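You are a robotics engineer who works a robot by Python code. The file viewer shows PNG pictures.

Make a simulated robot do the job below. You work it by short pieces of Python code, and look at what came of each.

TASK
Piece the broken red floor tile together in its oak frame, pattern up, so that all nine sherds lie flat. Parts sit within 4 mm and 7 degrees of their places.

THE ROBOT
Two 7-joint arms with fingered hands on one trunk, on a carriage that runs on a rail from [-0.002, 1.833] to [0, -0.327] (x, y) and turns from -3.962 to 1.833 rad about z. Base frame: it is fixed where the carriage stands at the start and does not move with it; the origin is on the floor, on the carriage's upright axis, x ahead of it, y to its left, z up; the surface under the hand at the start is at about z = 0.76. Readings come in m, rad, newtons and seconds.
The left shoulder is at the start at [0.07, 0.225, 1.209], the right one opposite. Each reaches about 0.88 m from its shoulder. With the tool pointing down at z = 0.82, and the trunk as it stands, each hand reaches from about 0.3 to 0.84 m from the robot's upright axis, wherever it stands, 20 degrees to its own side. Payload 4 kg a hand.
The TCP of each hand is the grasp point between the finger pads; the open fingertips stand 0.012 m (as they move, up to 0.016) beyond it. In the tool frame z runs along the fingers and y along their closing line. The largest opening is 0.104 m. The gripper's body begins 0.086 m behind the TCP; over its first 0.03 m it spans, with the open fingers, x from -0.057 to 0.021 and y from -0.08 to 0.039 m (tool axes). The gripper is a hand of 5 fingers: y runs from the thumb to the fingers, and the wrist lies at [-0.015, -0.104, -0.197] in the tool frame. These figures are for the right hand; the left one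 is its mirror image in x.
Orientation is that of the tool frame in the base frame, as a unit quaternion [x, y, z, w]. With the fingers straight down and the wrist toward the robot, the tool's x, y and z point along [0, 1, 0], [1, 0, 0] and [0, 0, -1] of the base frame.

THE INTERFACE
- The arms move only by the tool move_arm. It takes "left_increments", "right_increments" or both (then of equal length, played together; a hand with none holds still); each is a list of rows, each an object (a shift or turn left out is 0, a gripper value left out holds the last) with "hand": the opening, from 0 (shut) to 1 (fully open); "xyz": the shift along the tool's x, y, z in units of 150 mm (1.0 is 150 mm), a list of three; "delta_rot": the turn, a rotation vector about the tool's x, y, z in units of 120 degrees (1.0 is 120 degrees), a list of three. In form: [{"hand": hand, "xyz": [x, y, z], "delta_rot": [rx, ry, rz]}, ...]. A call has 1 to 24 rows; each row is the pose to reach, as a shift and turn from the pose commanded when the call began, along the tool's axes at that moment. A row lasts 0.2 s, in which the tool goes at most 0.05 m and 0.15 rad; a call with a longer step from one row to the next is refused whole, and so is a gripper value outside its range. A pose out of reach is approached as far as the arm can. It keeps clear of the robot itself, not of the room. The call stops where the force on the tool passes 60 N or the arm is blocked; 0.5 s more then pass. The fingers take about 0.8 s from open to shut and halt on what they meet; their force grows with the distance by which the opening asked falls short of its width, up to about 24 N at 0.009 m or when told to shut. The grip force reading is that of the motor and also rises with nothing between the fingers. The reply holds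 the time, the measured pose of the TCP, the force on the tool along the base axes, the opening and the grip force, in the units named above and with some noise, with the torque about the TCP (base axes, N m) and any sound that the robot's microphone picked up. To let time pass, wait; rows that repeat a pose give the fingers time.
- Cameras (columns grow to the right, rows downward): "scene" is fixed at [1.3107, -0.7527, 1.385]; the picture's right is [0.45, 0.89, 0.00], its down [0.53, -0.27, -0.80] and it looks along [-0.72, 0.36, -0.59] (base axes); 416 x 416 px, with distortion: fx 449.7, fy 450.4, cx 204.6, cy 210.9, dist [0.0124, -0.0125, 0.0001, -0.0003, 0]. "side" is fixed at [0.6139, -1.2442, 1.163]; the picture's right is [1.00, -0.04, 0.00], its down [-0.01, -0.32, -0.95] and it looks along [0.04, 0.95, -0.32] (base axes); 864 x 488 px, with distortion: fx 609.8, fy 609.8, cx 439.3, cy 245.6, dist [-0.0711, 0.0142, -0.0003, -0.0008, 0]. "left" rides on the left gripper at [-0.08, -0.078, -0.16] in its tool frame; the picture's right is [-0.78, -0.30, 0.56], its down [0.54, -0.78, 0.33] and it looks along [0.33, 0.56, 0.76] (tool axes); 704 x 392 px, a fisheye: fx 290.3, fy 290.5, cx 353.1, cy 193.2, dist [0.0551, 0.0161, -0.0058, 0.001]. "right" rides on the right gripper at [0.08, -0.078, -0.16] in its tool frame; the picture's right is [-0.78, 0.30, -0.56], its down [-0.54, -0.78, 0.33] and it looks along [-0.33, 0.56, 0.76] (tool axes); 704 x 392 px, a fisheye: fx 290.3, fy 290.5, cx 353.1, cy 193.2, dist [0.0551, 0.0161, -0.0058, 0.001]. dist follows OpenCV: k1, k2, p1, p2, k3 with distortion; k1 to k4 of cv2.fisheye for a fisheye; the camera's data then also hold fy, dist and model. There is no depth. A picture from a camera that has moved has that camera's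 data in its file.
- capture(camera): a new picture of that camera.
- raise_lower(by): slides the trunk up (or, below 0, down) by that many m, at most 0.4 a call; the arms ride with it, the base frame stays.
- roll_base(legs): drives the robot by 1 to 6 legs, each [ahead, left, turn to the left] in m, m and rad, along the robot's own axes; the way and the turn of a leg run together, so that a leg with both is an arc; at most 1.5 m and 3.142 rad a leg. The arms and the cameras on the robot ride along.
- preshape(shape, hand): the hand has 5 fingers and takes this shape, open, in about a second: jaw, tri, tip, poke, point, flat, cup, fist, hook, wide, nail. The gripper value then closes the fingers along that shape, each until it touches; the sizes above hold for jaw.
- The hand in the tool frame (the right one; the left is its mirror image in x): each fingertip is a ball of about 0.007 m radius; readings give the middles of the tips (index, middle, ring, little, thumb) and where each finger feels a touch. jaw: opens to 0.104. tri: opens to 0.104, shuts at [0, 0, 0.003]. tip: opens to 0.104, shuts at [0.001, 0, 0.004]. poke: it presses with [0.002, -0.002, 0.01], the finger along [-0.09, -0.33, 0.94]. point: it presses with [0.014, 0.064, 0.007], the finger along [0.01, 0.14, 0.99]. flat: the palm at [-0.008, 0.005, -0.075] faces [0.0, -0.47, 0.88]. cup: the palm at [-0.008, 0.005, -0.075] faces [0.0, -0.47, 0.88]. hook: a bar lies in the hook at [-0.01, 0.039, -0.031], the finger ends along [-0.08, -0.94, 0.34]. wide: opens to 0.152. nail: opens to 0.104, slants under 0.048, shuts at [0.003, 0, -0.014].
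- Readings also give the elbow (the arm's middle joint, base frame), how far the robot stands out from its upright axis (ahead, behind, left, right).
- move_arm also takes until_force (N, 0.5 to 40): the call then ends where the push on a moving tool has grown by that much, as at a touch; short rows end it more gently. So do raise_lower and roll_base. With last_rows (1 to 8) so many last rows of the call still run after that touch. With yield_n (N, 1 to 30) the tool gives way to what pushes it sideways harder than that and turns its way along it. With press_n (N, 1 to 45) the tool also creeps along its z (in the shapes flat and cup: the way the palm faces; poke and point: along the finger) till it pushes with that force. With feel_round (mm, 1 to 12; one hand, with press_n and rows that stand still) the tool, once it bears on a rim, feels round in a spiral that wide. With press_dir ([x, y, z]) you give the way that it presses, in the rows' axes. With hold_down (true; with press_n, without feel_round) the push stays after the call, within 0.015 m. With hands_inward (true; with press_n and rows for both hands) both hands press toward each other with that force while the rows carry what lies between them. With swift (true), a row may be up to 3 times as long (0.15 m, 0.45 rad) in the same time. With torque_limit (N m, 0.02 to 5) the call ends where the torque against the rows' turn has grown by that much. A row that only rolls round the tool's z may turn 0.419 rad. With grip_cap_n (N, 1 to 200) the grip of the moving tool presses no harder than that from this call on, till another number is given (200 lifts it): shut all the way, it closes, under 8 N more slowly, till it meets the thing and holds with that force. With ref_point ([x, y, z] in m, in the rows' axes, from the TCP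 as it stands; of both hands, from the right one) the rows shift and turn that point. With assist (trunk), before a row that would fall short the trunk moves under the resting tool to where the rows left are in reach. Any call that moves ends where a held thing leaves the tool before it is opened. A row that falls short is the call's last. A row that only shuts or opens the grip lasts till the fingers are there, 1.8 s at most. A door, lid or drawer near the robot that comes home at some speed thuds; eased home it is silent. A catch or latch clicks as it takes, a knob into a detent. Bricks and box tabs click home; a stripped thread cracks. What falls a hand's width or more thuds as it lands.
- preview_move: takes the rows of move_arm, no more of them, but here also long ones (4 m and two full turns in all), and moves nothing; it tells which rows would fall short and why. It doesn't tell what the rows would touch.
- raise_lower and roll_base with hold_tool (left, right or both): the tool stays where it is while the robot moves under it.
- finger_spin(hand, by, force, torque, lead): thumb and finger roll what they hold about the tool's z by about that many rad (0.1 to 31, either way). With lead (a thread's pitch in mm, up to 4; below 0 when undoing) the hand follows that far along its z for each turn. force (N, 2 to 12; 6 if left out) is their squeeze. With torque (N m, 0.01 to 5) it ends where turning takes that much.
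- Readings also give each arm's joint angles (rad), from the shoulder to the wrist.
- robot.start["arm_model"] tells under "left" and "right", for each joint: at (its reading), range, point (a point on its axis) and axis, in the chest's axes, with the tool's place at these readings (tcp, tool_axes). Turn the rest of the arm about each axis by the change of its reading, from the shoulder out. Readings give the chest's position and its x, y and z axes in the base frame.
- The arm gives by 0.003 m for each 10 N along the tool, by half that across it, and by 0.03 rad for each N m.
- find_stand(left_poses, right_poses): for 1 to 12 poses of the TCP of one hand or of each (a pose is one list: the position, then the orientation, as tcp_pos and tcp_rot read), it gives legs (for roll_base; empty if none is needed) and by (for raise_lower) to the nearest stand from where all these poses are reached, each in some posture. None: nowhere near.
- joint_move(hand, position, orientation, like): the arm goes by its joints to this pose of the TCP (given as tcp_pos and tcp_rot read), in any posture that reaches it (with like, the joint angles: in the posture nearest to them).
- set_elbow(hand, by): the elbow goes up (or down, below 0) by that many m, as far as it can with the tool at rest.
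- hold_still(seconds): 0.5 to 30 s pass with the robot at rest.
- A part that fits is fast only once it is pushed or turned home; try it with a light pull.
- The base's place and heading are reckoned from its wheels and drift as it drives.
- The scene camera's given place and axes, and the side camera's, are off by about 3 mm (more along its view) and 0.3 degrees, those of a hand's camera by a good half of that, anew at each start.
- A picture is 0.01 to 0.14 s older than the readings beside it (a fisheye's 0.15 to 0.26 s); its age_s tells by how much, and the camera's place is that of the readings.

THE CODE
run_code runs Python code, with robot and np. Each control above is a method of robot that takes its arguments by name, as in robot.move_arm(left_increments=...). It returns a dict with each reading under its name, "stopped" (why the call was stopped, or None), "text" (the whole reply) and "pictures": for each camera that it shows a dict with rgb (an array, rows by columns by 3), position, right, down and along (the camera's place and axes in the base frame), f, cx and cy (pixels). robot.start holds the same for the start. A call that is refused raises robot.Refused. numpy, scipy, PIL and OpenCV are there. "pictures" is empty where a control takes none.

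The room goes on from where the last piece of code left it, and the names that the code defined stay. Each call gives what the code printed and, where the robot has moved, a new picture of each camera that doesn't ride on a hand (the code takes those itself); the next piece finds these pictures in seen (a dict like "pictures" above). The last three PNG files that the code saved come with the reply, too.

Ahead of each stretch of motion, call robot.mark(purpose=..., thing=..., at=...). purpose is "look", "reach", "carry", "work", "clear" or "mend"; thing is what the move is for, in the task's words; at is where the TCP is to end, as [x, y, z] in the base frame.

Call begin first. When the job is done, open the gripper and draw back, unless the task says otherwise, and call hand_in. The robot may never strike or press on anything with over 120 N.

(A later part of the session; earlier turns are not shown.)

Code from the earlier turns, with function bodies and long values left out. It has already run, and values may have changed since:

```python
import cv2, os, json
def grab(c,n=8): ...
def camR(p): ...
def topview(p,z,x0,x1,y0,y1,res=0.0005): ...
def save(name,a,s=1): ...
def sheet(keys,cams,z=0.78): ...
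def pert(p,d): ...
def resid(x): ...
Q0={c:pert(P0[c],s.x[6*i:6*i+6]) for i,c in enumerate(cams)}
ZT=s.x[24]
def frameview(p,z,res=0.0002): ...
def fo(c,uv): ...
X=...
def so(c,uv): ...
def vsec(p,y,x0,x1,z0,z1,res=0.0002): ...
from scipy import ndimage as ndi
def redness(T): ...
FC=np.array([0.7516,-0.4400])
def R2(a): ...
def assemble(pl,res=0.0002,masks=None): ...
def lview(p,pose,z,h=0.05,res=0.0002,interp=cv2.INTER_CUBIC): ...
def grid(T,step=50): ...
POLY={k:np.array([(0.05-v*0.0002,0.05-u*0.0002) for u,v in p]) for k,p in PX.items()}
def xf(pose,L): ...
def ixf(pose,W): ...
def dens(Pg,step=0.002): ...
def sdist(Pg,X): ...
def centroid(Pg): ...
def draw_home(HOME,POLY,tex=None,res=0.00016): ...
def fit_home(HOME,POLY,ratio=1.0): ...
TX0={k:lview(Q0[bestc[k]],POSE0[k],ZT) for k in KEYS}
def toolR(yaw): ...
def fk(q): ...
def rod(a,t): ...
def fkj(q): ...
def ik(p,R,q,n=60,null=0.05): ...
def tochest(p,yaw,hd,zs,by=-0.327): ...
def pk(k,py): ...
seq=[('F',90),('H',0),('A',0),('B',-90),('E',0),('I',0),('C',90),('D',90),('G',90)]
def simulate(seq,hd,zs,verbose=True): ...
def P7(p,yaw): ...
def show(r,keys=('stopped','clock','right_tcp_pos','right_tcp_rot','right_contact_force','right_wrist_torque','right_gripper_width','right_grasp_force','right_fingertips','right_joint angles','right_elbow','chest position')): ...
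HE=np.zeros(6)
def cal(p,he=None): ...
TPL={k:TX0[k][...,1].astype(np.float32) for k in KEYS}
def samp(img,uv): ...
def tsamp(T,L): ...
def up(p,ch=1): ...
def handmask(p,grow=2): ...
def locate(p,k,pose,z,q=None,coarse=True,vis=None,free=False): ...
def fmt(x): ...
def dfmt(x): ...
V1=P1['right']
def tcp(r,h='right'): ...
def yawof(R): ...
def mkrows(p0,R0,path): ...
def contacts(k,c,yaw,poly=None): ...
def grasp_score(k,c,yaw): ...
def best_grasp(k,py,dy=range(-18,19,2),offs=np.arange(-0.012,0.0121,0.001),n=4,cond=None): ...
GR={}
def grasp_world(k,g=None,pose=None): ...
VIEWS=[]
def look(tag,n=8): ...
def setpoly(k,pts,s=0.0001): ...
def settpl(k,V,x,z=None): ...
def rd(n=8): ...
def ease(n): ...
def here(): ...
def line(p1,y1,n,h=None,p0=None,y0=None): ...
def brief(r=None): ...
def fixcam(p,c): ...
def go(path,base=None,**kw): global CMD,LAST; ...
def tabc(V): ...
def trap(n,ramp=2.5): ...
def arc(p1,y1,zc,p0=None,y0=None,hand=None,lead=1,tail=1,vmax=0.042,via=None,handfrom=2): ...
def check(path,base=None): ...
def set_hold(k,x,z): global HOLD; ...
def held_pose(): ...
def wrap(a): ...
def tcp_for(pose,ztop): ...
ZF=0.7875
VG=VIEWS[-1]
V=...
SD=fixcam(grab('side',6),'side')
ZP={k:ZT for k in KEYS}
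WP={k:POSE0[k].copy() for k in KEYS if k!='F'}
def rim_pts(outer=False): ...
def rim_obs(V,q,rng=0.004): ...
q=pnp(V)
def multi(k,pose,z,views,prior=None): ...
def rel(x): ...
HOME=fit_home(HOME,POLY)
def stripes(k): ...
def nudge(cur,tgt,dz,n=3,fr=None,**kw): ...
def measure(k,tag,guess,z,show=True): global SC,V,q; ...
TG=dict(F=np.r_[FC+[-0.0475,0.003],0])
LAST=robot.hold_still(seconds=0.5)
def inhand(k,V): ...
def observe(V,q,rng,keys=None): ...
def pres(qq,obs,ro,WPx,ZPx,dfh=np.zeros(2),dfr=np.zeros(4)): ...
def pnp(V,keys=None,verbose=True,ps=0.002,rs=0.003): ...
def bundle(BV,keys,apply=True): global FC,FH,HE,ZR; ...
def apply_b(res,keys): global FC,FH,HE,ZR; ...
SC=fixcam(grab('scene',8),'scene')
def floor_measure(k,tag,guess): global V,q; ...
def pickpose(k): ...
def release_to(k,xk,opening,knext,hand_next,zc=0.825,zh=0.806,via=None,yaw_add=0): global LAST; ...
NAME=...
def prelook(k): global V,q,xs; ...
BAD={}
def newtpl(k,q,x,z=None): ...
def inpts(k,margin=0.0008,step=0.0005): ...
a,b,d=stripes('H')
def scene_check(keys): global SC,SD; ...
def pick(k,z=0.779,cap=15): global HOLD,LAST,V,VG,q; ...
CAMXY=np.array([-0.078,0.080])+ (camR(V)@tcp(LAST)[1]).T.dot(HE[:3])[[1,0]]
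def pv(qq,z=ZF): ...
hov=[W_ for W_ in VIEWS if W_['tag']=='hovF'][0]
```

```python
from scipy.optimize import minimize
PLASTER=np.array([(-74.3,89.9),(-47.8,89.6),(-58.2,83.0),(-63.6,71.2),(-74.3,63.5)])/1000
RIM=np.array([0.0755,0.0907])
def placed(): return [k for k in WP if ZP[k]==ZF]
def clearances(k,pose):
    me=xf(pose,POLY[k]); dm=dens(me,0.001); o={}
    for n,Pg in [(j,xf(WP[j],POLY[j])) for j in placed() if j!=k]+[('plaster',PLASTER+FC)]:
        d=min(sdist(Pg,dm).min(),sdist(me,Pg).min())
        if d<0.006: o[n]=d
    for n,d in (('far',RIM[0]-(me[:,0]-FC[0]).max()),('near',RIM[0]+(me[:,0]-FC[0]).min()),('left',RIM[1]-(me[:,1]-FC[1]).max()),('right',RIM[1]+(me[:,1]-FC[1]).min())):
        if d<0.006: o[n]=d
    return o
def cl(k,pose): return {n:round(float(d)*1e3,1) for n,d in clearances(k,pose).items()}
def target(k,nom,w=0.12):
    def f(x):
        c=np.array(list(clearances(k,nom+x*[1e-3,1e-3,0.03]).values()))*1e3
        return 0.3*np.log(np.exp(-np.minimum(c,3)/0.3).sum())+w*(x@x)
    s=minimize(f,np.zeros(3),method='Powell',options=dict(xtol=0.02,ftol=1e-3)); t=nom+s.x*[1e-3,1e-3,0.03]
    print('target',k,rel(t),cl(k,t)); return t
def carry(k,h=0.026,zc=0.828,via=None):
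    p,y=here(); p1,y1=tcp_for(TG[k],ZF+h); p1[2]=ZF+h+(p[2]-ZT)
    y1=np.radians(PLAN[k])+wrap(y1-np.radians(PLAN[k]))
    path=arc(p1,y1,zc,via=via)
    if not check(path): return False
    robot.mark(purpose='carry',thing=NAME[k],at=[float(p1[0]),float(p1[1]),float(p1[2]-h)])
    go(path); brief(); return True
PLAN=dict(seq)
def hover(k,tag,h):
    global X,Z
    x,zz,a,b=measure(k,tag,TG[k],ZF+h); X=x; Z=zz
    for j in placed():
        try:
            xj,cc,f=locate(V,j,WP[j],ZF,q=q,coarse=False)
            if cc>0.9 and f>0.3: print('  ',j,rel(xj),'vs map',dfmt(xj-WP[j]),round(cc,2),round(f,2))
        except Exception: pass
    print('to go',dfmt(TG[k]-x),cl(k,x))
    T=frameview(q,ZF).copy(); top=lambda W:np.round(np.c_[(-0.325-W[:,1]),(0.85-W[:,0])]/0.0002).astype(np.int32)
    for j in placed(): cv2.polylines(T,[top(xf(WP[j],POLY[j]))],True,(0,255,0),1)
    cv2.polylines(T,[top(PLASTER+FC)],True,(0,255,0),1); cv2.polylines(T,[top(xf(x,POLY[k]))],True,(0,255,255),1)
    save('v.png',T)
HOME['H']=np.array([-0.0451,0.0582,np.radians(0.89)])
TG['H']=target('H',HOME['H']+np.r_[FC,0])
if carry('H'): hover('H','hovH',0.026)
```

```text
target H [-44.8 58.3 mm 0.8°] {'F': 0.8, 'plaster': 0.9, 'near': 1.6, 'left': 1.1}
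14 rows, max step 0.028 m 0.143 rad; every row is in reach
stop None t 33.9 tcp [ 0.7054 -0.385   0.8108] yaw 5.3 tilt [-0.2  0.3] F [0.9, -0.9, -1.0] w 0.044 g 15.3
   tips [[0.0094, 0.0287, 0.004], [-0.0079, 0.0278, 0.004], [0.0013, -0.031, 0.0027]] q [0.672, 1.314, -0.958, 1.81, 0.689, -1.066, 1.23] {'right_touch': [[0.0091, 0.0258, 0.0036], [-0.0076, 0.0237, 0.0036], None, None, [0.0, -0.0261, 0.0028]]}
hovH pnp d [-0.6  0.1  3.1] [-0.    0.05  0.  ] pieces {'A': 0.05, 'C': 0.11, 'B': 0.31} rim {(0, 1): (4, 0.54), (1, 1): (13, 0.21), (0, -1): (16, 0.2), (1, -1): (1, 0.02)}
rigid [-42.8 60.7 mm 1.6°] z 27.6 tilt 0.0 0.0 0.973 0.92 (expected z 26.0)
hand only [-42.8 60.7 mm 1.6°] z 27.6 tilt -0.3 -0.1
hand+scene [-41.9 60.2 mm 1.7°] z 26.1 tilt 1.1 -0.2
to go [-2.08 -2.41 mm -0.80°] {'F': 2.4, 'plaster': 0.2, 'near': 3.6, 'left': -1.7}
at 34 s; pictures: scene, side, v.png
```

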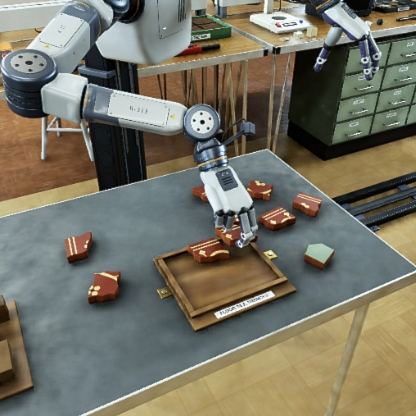

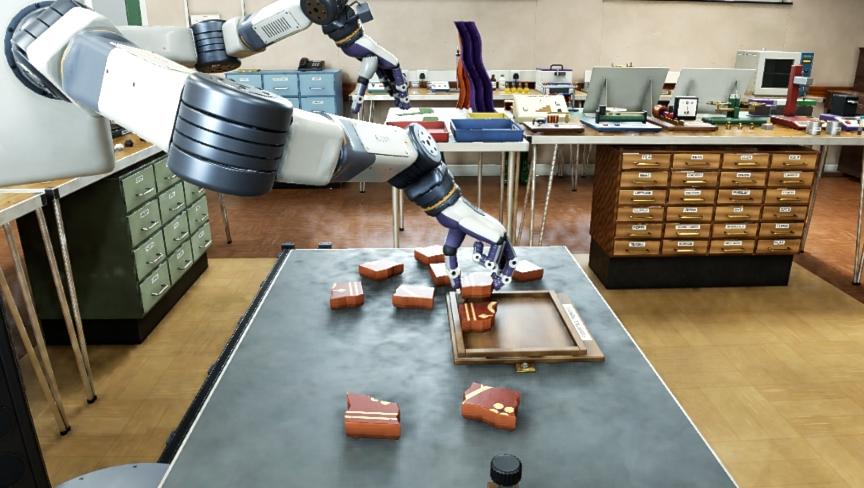

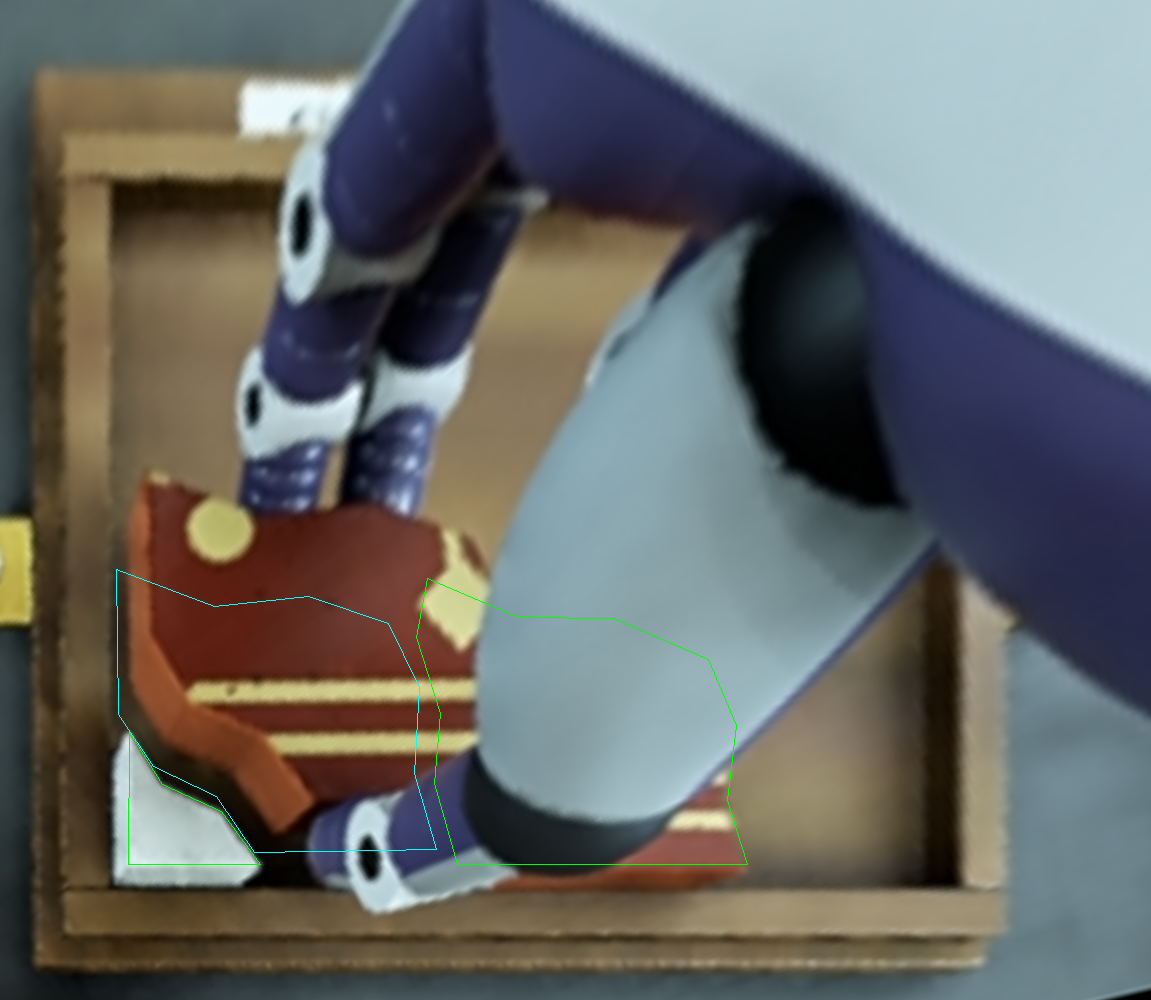

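```python
nudge(np.r_[X[:2]+[0.0003,-0.0002],X[2]],TG['H'],-0.008); brief(); hover('H','lowH',0.0195)
```

```text
stop None t 35.0 tcp [ 0.7022 -0.3882  0.8044] yaw 4.8 tilt [-0.2  0.2] F [-0.2, 0.4, -1.1] w 0.044 g 14.9
   tips [[0.0094, 0.0287, 0.004], [-0.0079, 0.0278, 0.004], [0.0013, -0.031, 0.0027]] q [0.653, 1.316, -0.965, 1.813, 0.672, -1.058, 1.255] {'right_touch': [[0.0092, 0.0247, 0.0038], [-0.0067, 0.0236, 0.0046], None, None, [-0.0005, -0.0257, 0.0031]]}
lowH pnp d [0.2 0.7 0.6] [0.02 0.06 0.01] pieces {'A': 0.09, 'C': 0.06, 'B': 0.29} rim {(0, 1): (6, 0.25), (1, 1): (11, 0.3), (0, -1): (12, 0.2), (1, -1): (1, 0.31)}
rigid [-45.9 58.6 mm 1.3°] z 18.5 tilt 0.0 0.0 0.973 0.92 (expected z 19.5)
hand only [-45.9 58.6 mm 1.2°] z 18.5 tilt -0.4 -0.2
hand+scene [-45.7 58.5 mm 1.1°] z 18.1 tilt -0.2 -0.3
to go [1.07 -0.34 mm -0.47°] {'F': 1.4, 'plaster': 0.2, 'near': 0.5, 'left': 0.6}
at 35 s; pictures: scene, side, v.png
```

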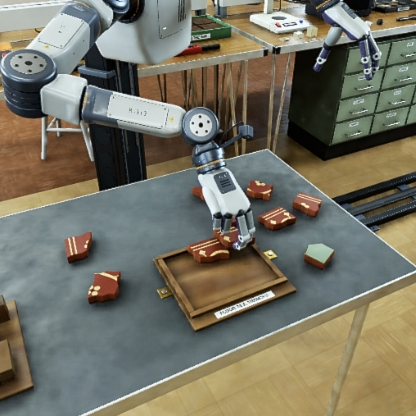

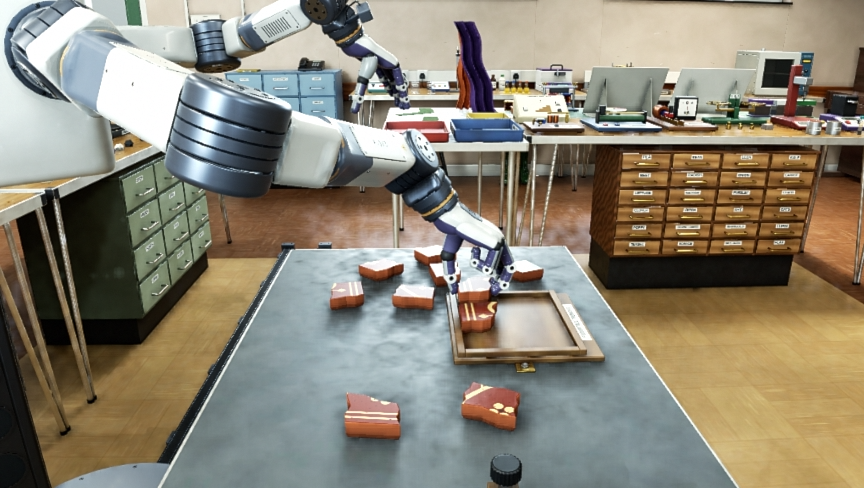

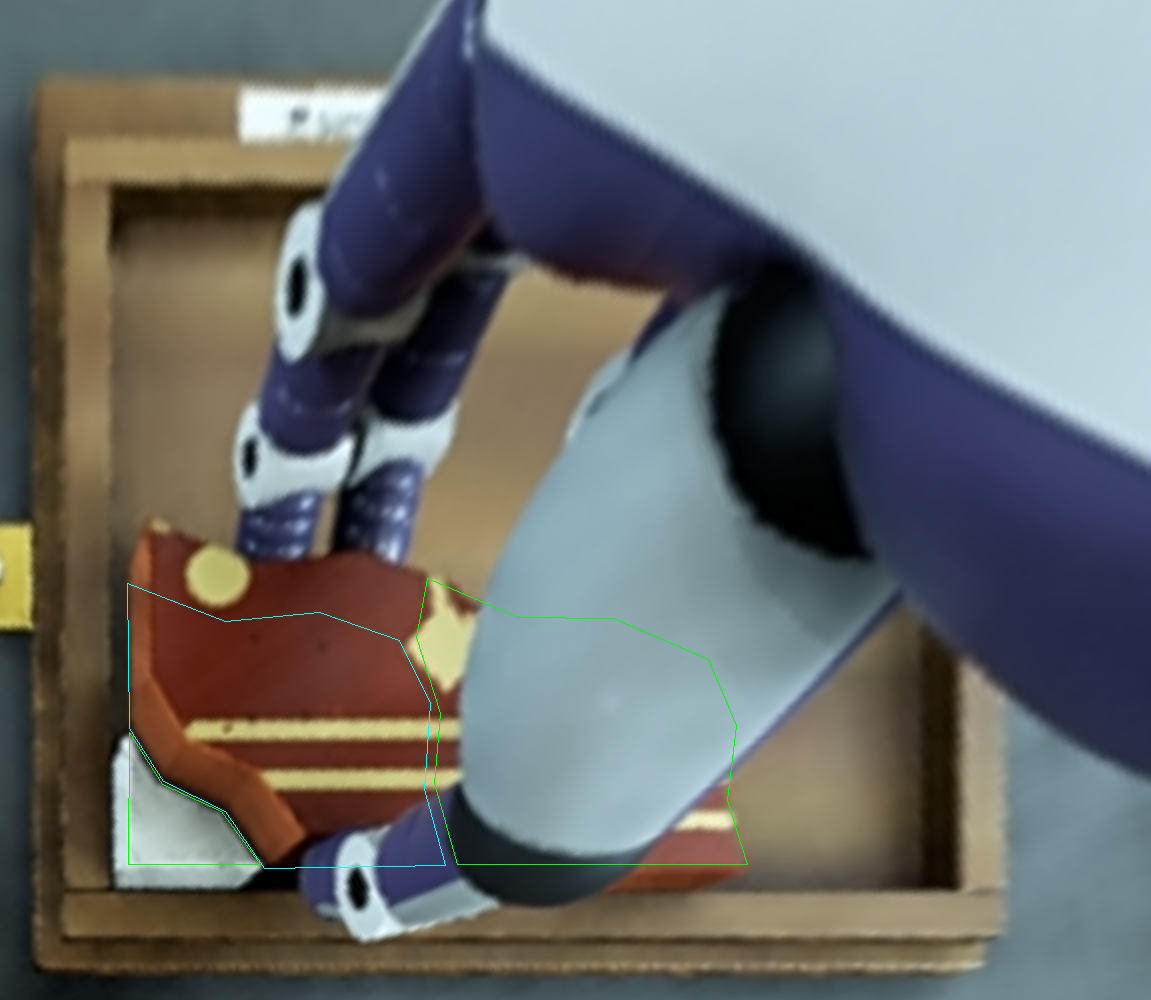

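```python
def sink(cur,tgt,depth,uf=5,gain=0.8):
    p,y=here(); da=wrap(tgt[2]-cur[2]); off=-R2(y)@HOLD['xy']
    dxy=(tgt[:2]-cur[:2])*gain+(R2(da)-np.eye(2))@off
    n=int(np.ceil(depth/0.0045)); zs=np.linspace(0,depth,n+1)[1:]
    go([(p+np.r_[dxy,-z],y+da,None) for z in zs],until_force=uf); brief(); print('   sank %.1f'%((p[2]-here()[0][2])*1e3),LAST['right_wrist_torque'])
sink(np.r_[FC+[-0.0458,0.0586],np.radians(1.2)],np.r_[FC+[-0.0450,0.0582],np.radians(0.9)],0.0195)
hover('H','downH',0); x=floor_measure('H','downH',X); print(cl('H',x))
```

```text
stop stopped in row 5 (right hand): the force on the tool changed by as much as was asked; the commanded pose now lies on the row's line, as far along as the tool got t 36.9 tcp [ 0.7009 -0.3876  0.7872] yaw 4.5 tilt [0. 0.] F [1.0, -0.2, -0.6] w 0.0438 g 15.3
   tips [[0.0094, 0.0287, 0.004], [-0.0079, 0.0278, 0.004], [0.0, -0.0314, 0.0015]] q [0.632, 1.293, -0.972, 1.789, 0.639, -1.04, 1.279] {'right_touch': [[0.009, 0.0253, 0.0046], [-0.0073, 0.0245, 0.0043], None, None, [0.0, -0.0267, 0.0029]]}
   sank 17.2 [0.01, 0.05, 0.01]
downH pnp d [-0.4  1.8 -0.7] [0.01 0.26 0.04] pieces {'C': 0.06, 'B': 0.31} rim {(0, 1): (7, 0.19), (1, 1): (10, 0.3), (0, -1): (11, 0.2)}
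rigid [-45.8 58.6 mm 1.5°] z 2.0 tilt 0.0 0.0 0.975 0.92 (expected z 0.0)
hand only [-45.7 58.5 mm 1.1°] z 1.7 tilt -0.8 -0.6
hand+scene [-45.7 58.5 mm 1.2°] z 1.7 tilt -0.8 -0.5
to go [0.95 -0.37 mm -0.70°] {'F': 1.4, 'plaster': 0.2, 'near': 0.6, 'left': 0.4}
downH pnp d [-0.4  1.8 -0.7] [0.01 0.26 0.04] pieces {'C': 0.06, 'B': 0.31} rim {(0, 1): (7, 0.19), (1, 1): (10, 0.3), (0, -1): (10, 0.2)}
H at floor height [-44.8 57.7 mm 1.4°] 0.974 0.93 | free [-45.8 58.6 mm 1.1°] z 1.9 tilt -0.9 -0.6
{'F': 0.2, 'plaster': 1.5, 'near': 1.6, 'left': 1.4}
at 37 s; pictures: scene, side, v.png
```

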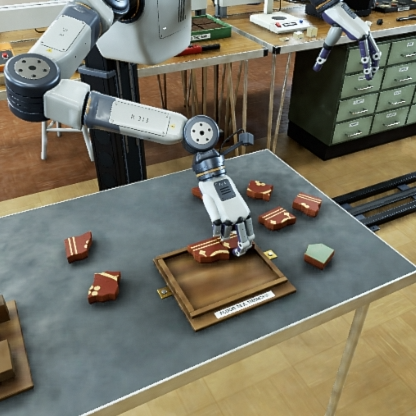

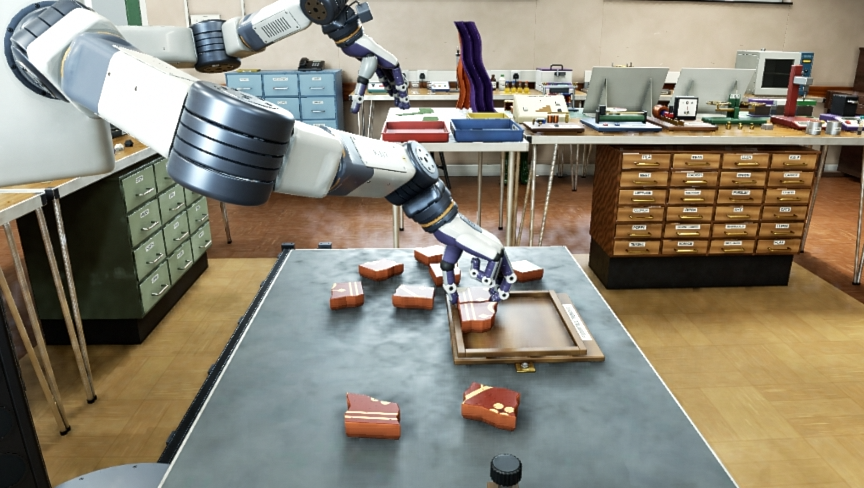

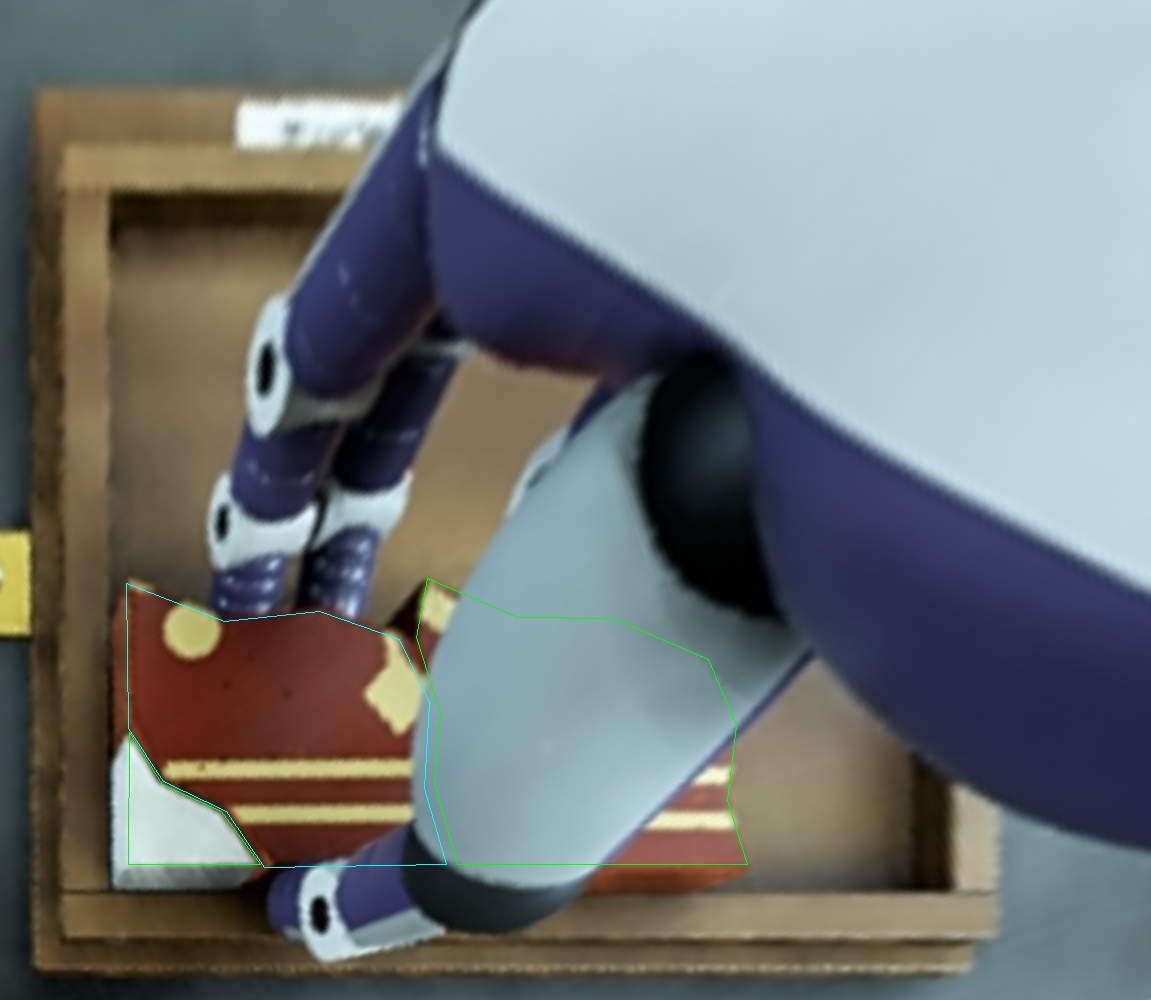

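```python
k='H'; xk=np.r_[FC+[-0.0456,0.0584],np.radians(1.1)]
p,y=here(); c,yw=pickpose('A'); print(c,np.degrees(yw))
p0=p-[0,0,0.001]
path=arc(np.r_[c,0.806],yw,0.828,p0=p0,hand=0.66,handfrom=3)
rows=mkrows(p0,toolR(y),[(a,toolR(b),h) for a,b,h in path]); n=len(rows)
pl,Rl=tcp(LAST,'left'); gl=np.array([0.34,0.15,1.05])
sl=np.r_[trap(9),np.ones(n-9)]
lrows=mkrows(pl,Rl,[(pl+(gl-pl)*t,Rl,None) for t in sl])
print(n,robot.preview_move(right_increments=rows,left_increments=lrows)['text'])
```

```text
[ 0.64750221 -0.15107977] -70.88190609227775
14 every row is in reach
left fingertips at the last pose, as now bent (base frame): [[0.389, 0.179, 1.047], [0.379, 0.194, 1.046], [0.37, 0.208, 1.05], [0.358, 0.218, 1.069], [0.291, 0.114, 1.048]]
right fingertips at the last pose, as now bent (base frame): [[0.667, -0.175, 0.802], [0.65, -0.18, 0.802], [0.624, -0.155, 0.872], [0.612, -0.157, 0.877], [0.639, -0.121, 0.804]]
at 37 s; pictures: scene, side
```

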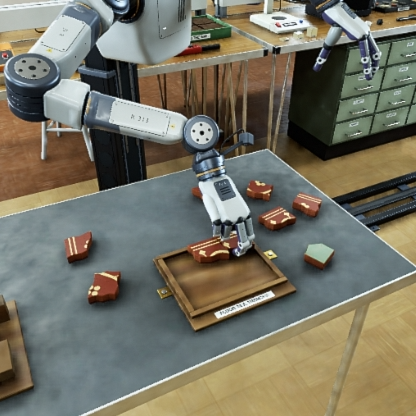

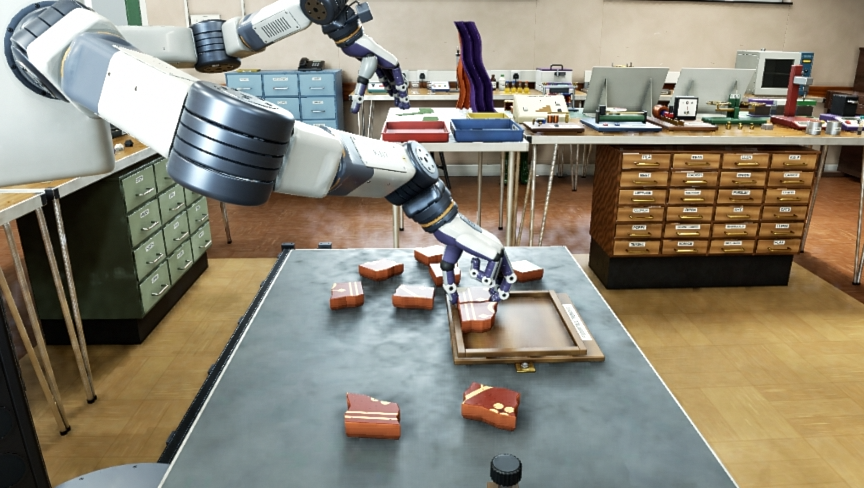

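```python
def release(k,xk,opening,down=0.001,cap=15):
    global LAST
    WP[k]=xk.copy(); ZP[k]=ZF; p,y=here()
    robot.mark(purpose='clear',thing=NAME[k],at=[float(p[0]),float(p[1]),0.828])
    rows=([{'xyz':[0,0,down/0.15]}] if down else [])+[{'xyz':[0,0,down/0.15],'hand':opening}]
    LAST=robot.move_arm(right_increments=rows); brief()
release('H',xk,0.58)
robot.mark(purpose='reach',thing=NAME['A'],at=[float(c[0]),float(c[1]),0.779])
LAST=robot.move_arm(right_increments=rows,left_increments=lrows); brief(); print(LAST['left_tcp_pos'])
prelook('A'); scene_check('FH')
```

```text
stop None t 38.3 tcp [ 0.7017 -0.3875  0.7853] yaw 4.5 tilt [-0.   0.2] F [0.6, 0.1, 1.4] w 0.0641 g 0.0
   tips [[0.008, 0.0372, 0.0039], [-0.0091, 0.038, 0.0046], [-0.0001, -0.0402, 0.0032]] q [0.628, 1.29, -0.972, 1.785, 0.634, -1.037, 1.281] {'right_touch': [None, None, None, None, [-0.0001, -0.037, 0.0092]]}
stop None t 41.7 tcp [ 0.6489 -0.1506  0.8038] yaw -71.1 tilt [-0.2 -0. ] F [0.3, 0.8, 0.1] w 0.0692 g 0.1
   tips [[0.0084, 0.0409, 0.0035], [-0.0084, 0.042, 0.0041], [0.0007, -0.0415, 0.0034]] q [1.196, 0.342, -1.33, 1.007, 0.824, -1.997, 2.456] {}
[0.3395, 0.1483, 1.0502]
preA pnp d [0.5 2.6 0.9] [-0.03 -0.02 -0.25] pieces {'A': 0.15, 'F': 0.13, 'H': 0.85} rim {(0, -1): (11, -0.0), (1, -1): (7, 0.1)}
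A [0.6498 -0.1524 -56.6°] [-0.17 -0.12 mm -0.03°] 0.935 0.97
scene F [-47.7 3.5 mm -0.3°] vs map [-0.09 0.46 mm 0.11°] 0.96 0.98
scene H [-44.0 58.9 mm 1.7°] vs map [1.56 0.50 mm 0.64°] 0.96 0.96
at 42 s; pictures: scene, side, v.png, v2.png, right.png
```

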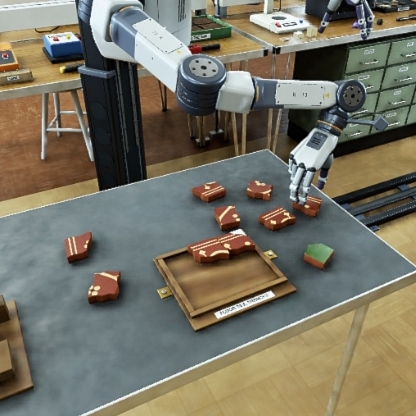

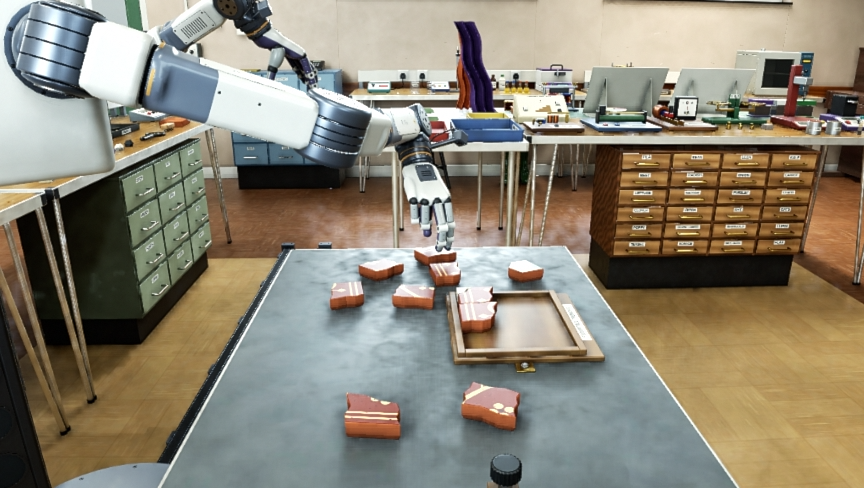

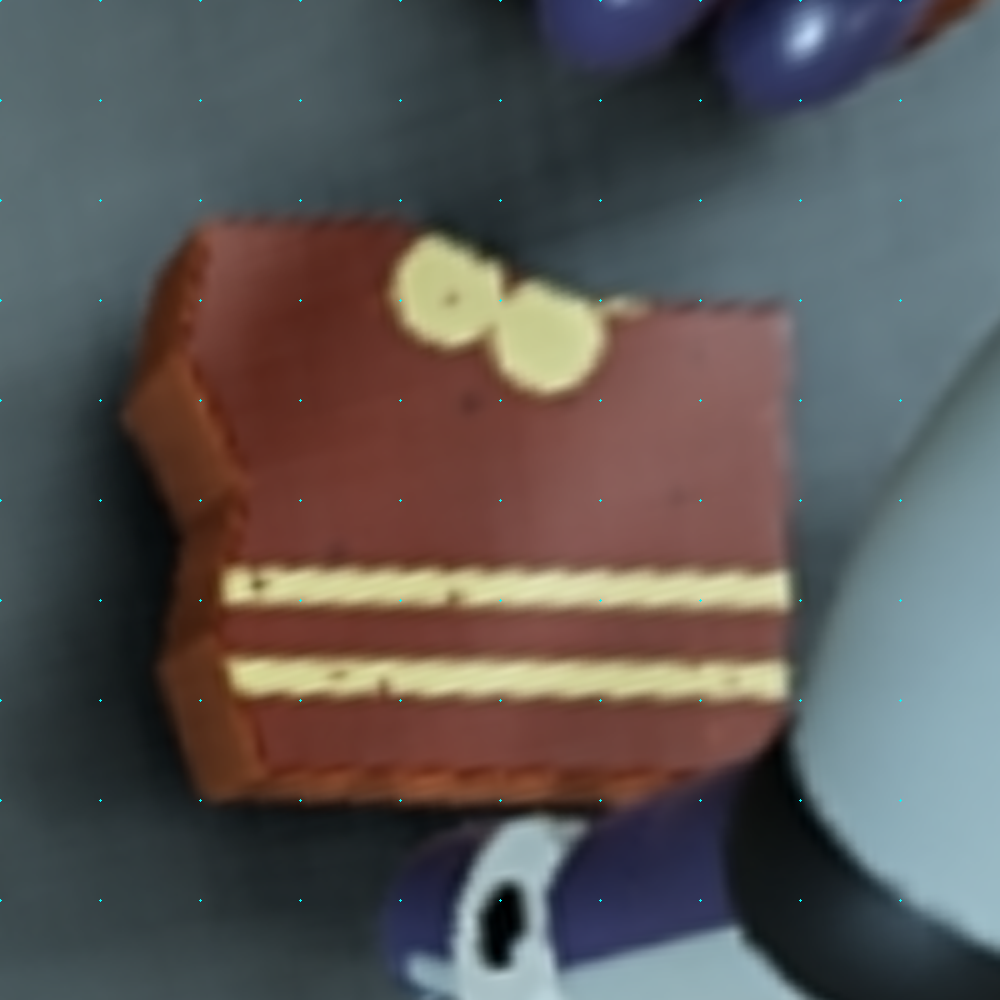

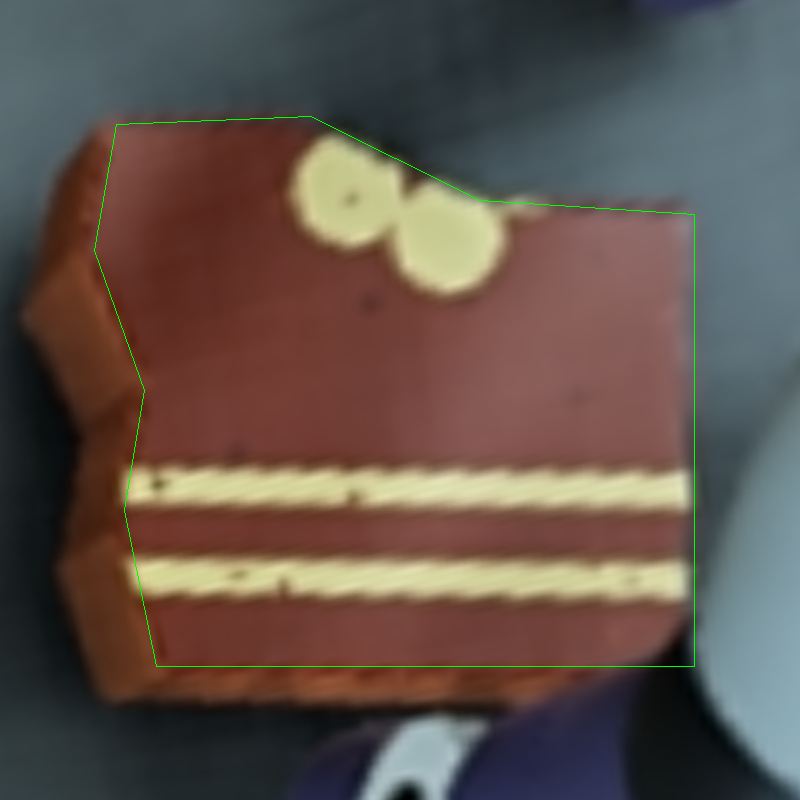

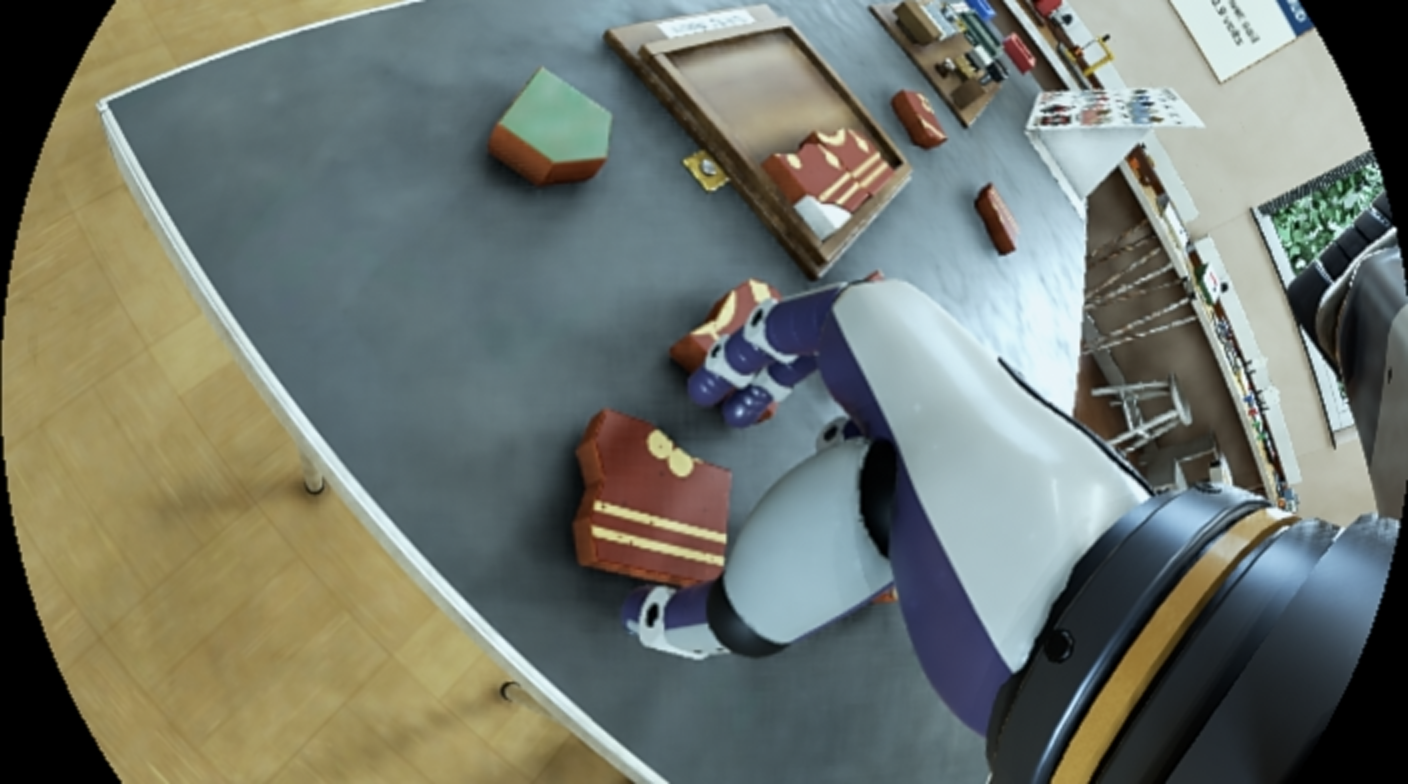

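```python
def flatten(k):
    G=TX0[k][...,1].astype(np.float32)
    t=0.05-np.arange(500)*0.0002; L=np.stack(np.meshgrid(t,t,indexing='ij'),-1).reshape(-1,2)
    ins=(sdist(POLY[k],L)<-0.0012).reshape(500,500)&~BAD.get(k,np.zeros((500,500),bool))
    hi=np.percentile(G[ins],98); lo=np.median(G[ins]); yel=G>lo+0.55*(hi-lo)
    m=(ins&~ndi.binary_dilation(yel,iterations=7)).astype(np.float32)
    bg=cv2.GaussianBlur(G*m,(0,0),18)/np.maximum(cv2.GaussianBlur(m,(0,0),18),1e-4)
    TPL[k]=(50+170*(G-bg)/np.maximum(hi-bg,30)).astype(np.float32)
setpoly('A',[(207,220),(405,218),(580,298),(793,308),(790,770),(262,768),(218,630),(243,485),(186,350)])
newtpl('A',q,xs); WP['A']=xs
for k in 'FHA': flatten(k)
a,b,d=stripes('A'); print(np.degrees(a),b,d); HOME['A'][2]=a
WP['H']=np.r_[FC+[-0.0441,0.0584],np.radians(1.6)]
GR['A']=best_grasp('A',0,n=6)
save('v.png',np.hstack([TPL[k] for k in 'HFA']))
```

```text
A hidden part 0.004
0.5836992346616662 -0.013218167401343928 0.0090145069792667
A score 2.16 yaw -14 off -1mm width 50.9 dy 0.3 normals [-10, 12, -14]
A score 2.21 yaw -14 off -2mm width 50.7 dy -0.1 normals [-10, 12, -14]
A score 2.25 yaw -12 off -3mm width 50.2 dy 0.6 normals [-12, 10, -12]
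A score 2.33 yaw -12 off -4mm width 49.9 dy 0.2 normals [-12, 10, -12]
A score 2.39 yaw -14 off 0mm width 51.1 dy 0.7 normals [-10, 12, -14]
A score 2.46 yaw -12 off -2mm width 50.4 dy 0.9 normals [-12, 10, -12]
at 42 s; pictures: v.png
```

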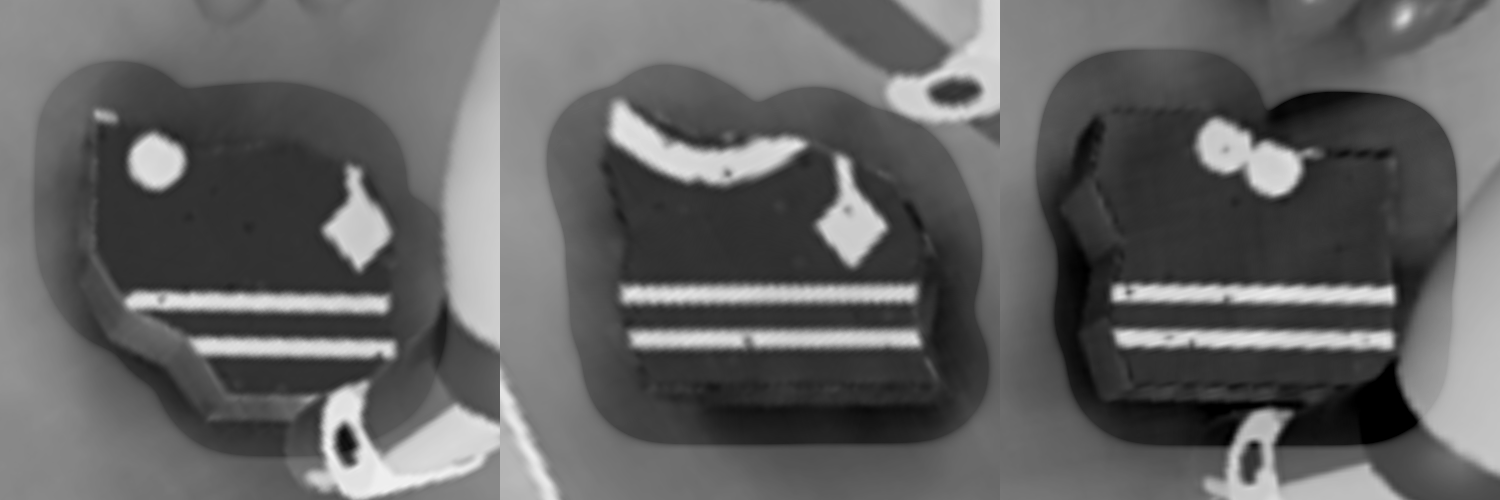

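```python
GR['A']=best_grasp('A',0,dy=[-12],n=1)
HOME['A']=np.array([-0.0471,-0.0602,np.radians(0.5)])
TG['A']=target('A',HOME['A']+np.r_[FC,0])
if pick('A',z=0.7795):
    if carry('A'): hover('A','hovA',0.026)
```

```text
A score 2.25 yaw -12 off -3mm width 50.2 dy 0.6 normals [-12, 10, -12]
target A [-46.6 -59.9 mm 0.4°] {'F': 1.7, 'near': 1.9, 'right': 1.6}
stop None t 42.7 tcp [ 0.6482 -0.1546  0.7803] yaw -69.1 tilt [-0.1 -0.1] F [0.0, 0.1, 0.1] w 0.0692 g 0.0
   tips [[0.0084, 0.0409, 0.0035], [-0.0084, 0.042, 0.0041], [0.0007, -0.0415, 0.0034]] q [1.159, 0.344, -1.342, 1.005, 0.798, -1.946, 2.44] {}
seen [0.34 -1.65 mm 0.05°] 0.941 0.89 cz by size 162.6 by reading 159.5
stop None t 44.5 tcp [ 0.6485 -0.1544  0.7804] yaw -69.1 tilt [0. 0.] F [1.1, -0.1, 0.2] w 0.0448 g 14.9
   tips [[0.0077, 0.03, 0.0041], [-0.0085, 0.0281, 0.0041], [-0.0006, -0.0325, 0.0033]] q [1.159, 0.344, -1.342, 1.005, 0.798, -1.946, 2.44] {'right_touch': [[0.0093, 0.0253, 0.0036], [-0.0106, 0.024, 0.0037], None, None, [0.0003, -0.0271, 0.0029]]}
gripA pnp d [ 0.5 -1.1 -1. ] [-0.   -0.   -0.02] pieces {'F': 0.05, 'H': 0.17} rim {(0, -1): (16, 0.13), (1, -1): (4, 0.01)}
gripped [0.35 -2.91 mm -0.85°] 0.904 0.86 cz pnp 158.7 size 164.0 tilt 3.3 3.7
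13 rows, max step 0.041 m 0.117 rad; every row is in reach
stop None t 47.5 tcp [ 0.7003 -0.5008  0.8149] yaw -11.1 tilt [ 0.2 -0. ] F [0.6, -0.2, -1.3] w 0.0445 g 14.9
   tips [[0.0078, 0.0291, 0.0036], [-0.0085, 0.0281, 0.0041], [-0.0006, -0.0325, 0.0033]] q [1.145, 1.557, -1.588, 1.847, 0.712, -0.99, 1.518] {'right_touch': [[0.0089, 0.0247, 0.0043], [-0.0101, 0.024, 0.004], None, None, [0.0012, -0.0268, 0.003]]}
hovA pnp d [ 1.4 -0.5 -0.2] [ 0.05  0.4  -0.25] pieces {'C': 0.43, 'F': 0.22, 'H': 0.21} rim {(0, 1): (28, 0.05), (1, 1): (13, -0.12), (0, -1): (15, 0.17), (1, -1): (1, -0.43)}
rigid [-48.6 -56.9 mm 0.0°] z 29.7 tilt 0.0 0.0 0.973 0.87 (expected z 26.0)
hand only [-47.5 -58.7 mm 0.4°] z 26.4 tilt 0.9 1.1
hand+scene [-48.7 -57.0 mm -0.2°] z 29.9 tilt -1.8 -0.6
   F [-47.7 3.2 mm -0.2°] vs map [-0.06 0.23 mm 0.22°] 0.94 1.0
   H [-44.0 58.6 mm 1.7°] vs map [0.10 0.17 mm 0.11°] 1.0 1.0
to go [1.95 -3.00 mm 0.33°] {'F': -1.2, 'near': -0.0, 'right': 4.5}
at 47 s; pictures: scene, side, right.png, v.png
```

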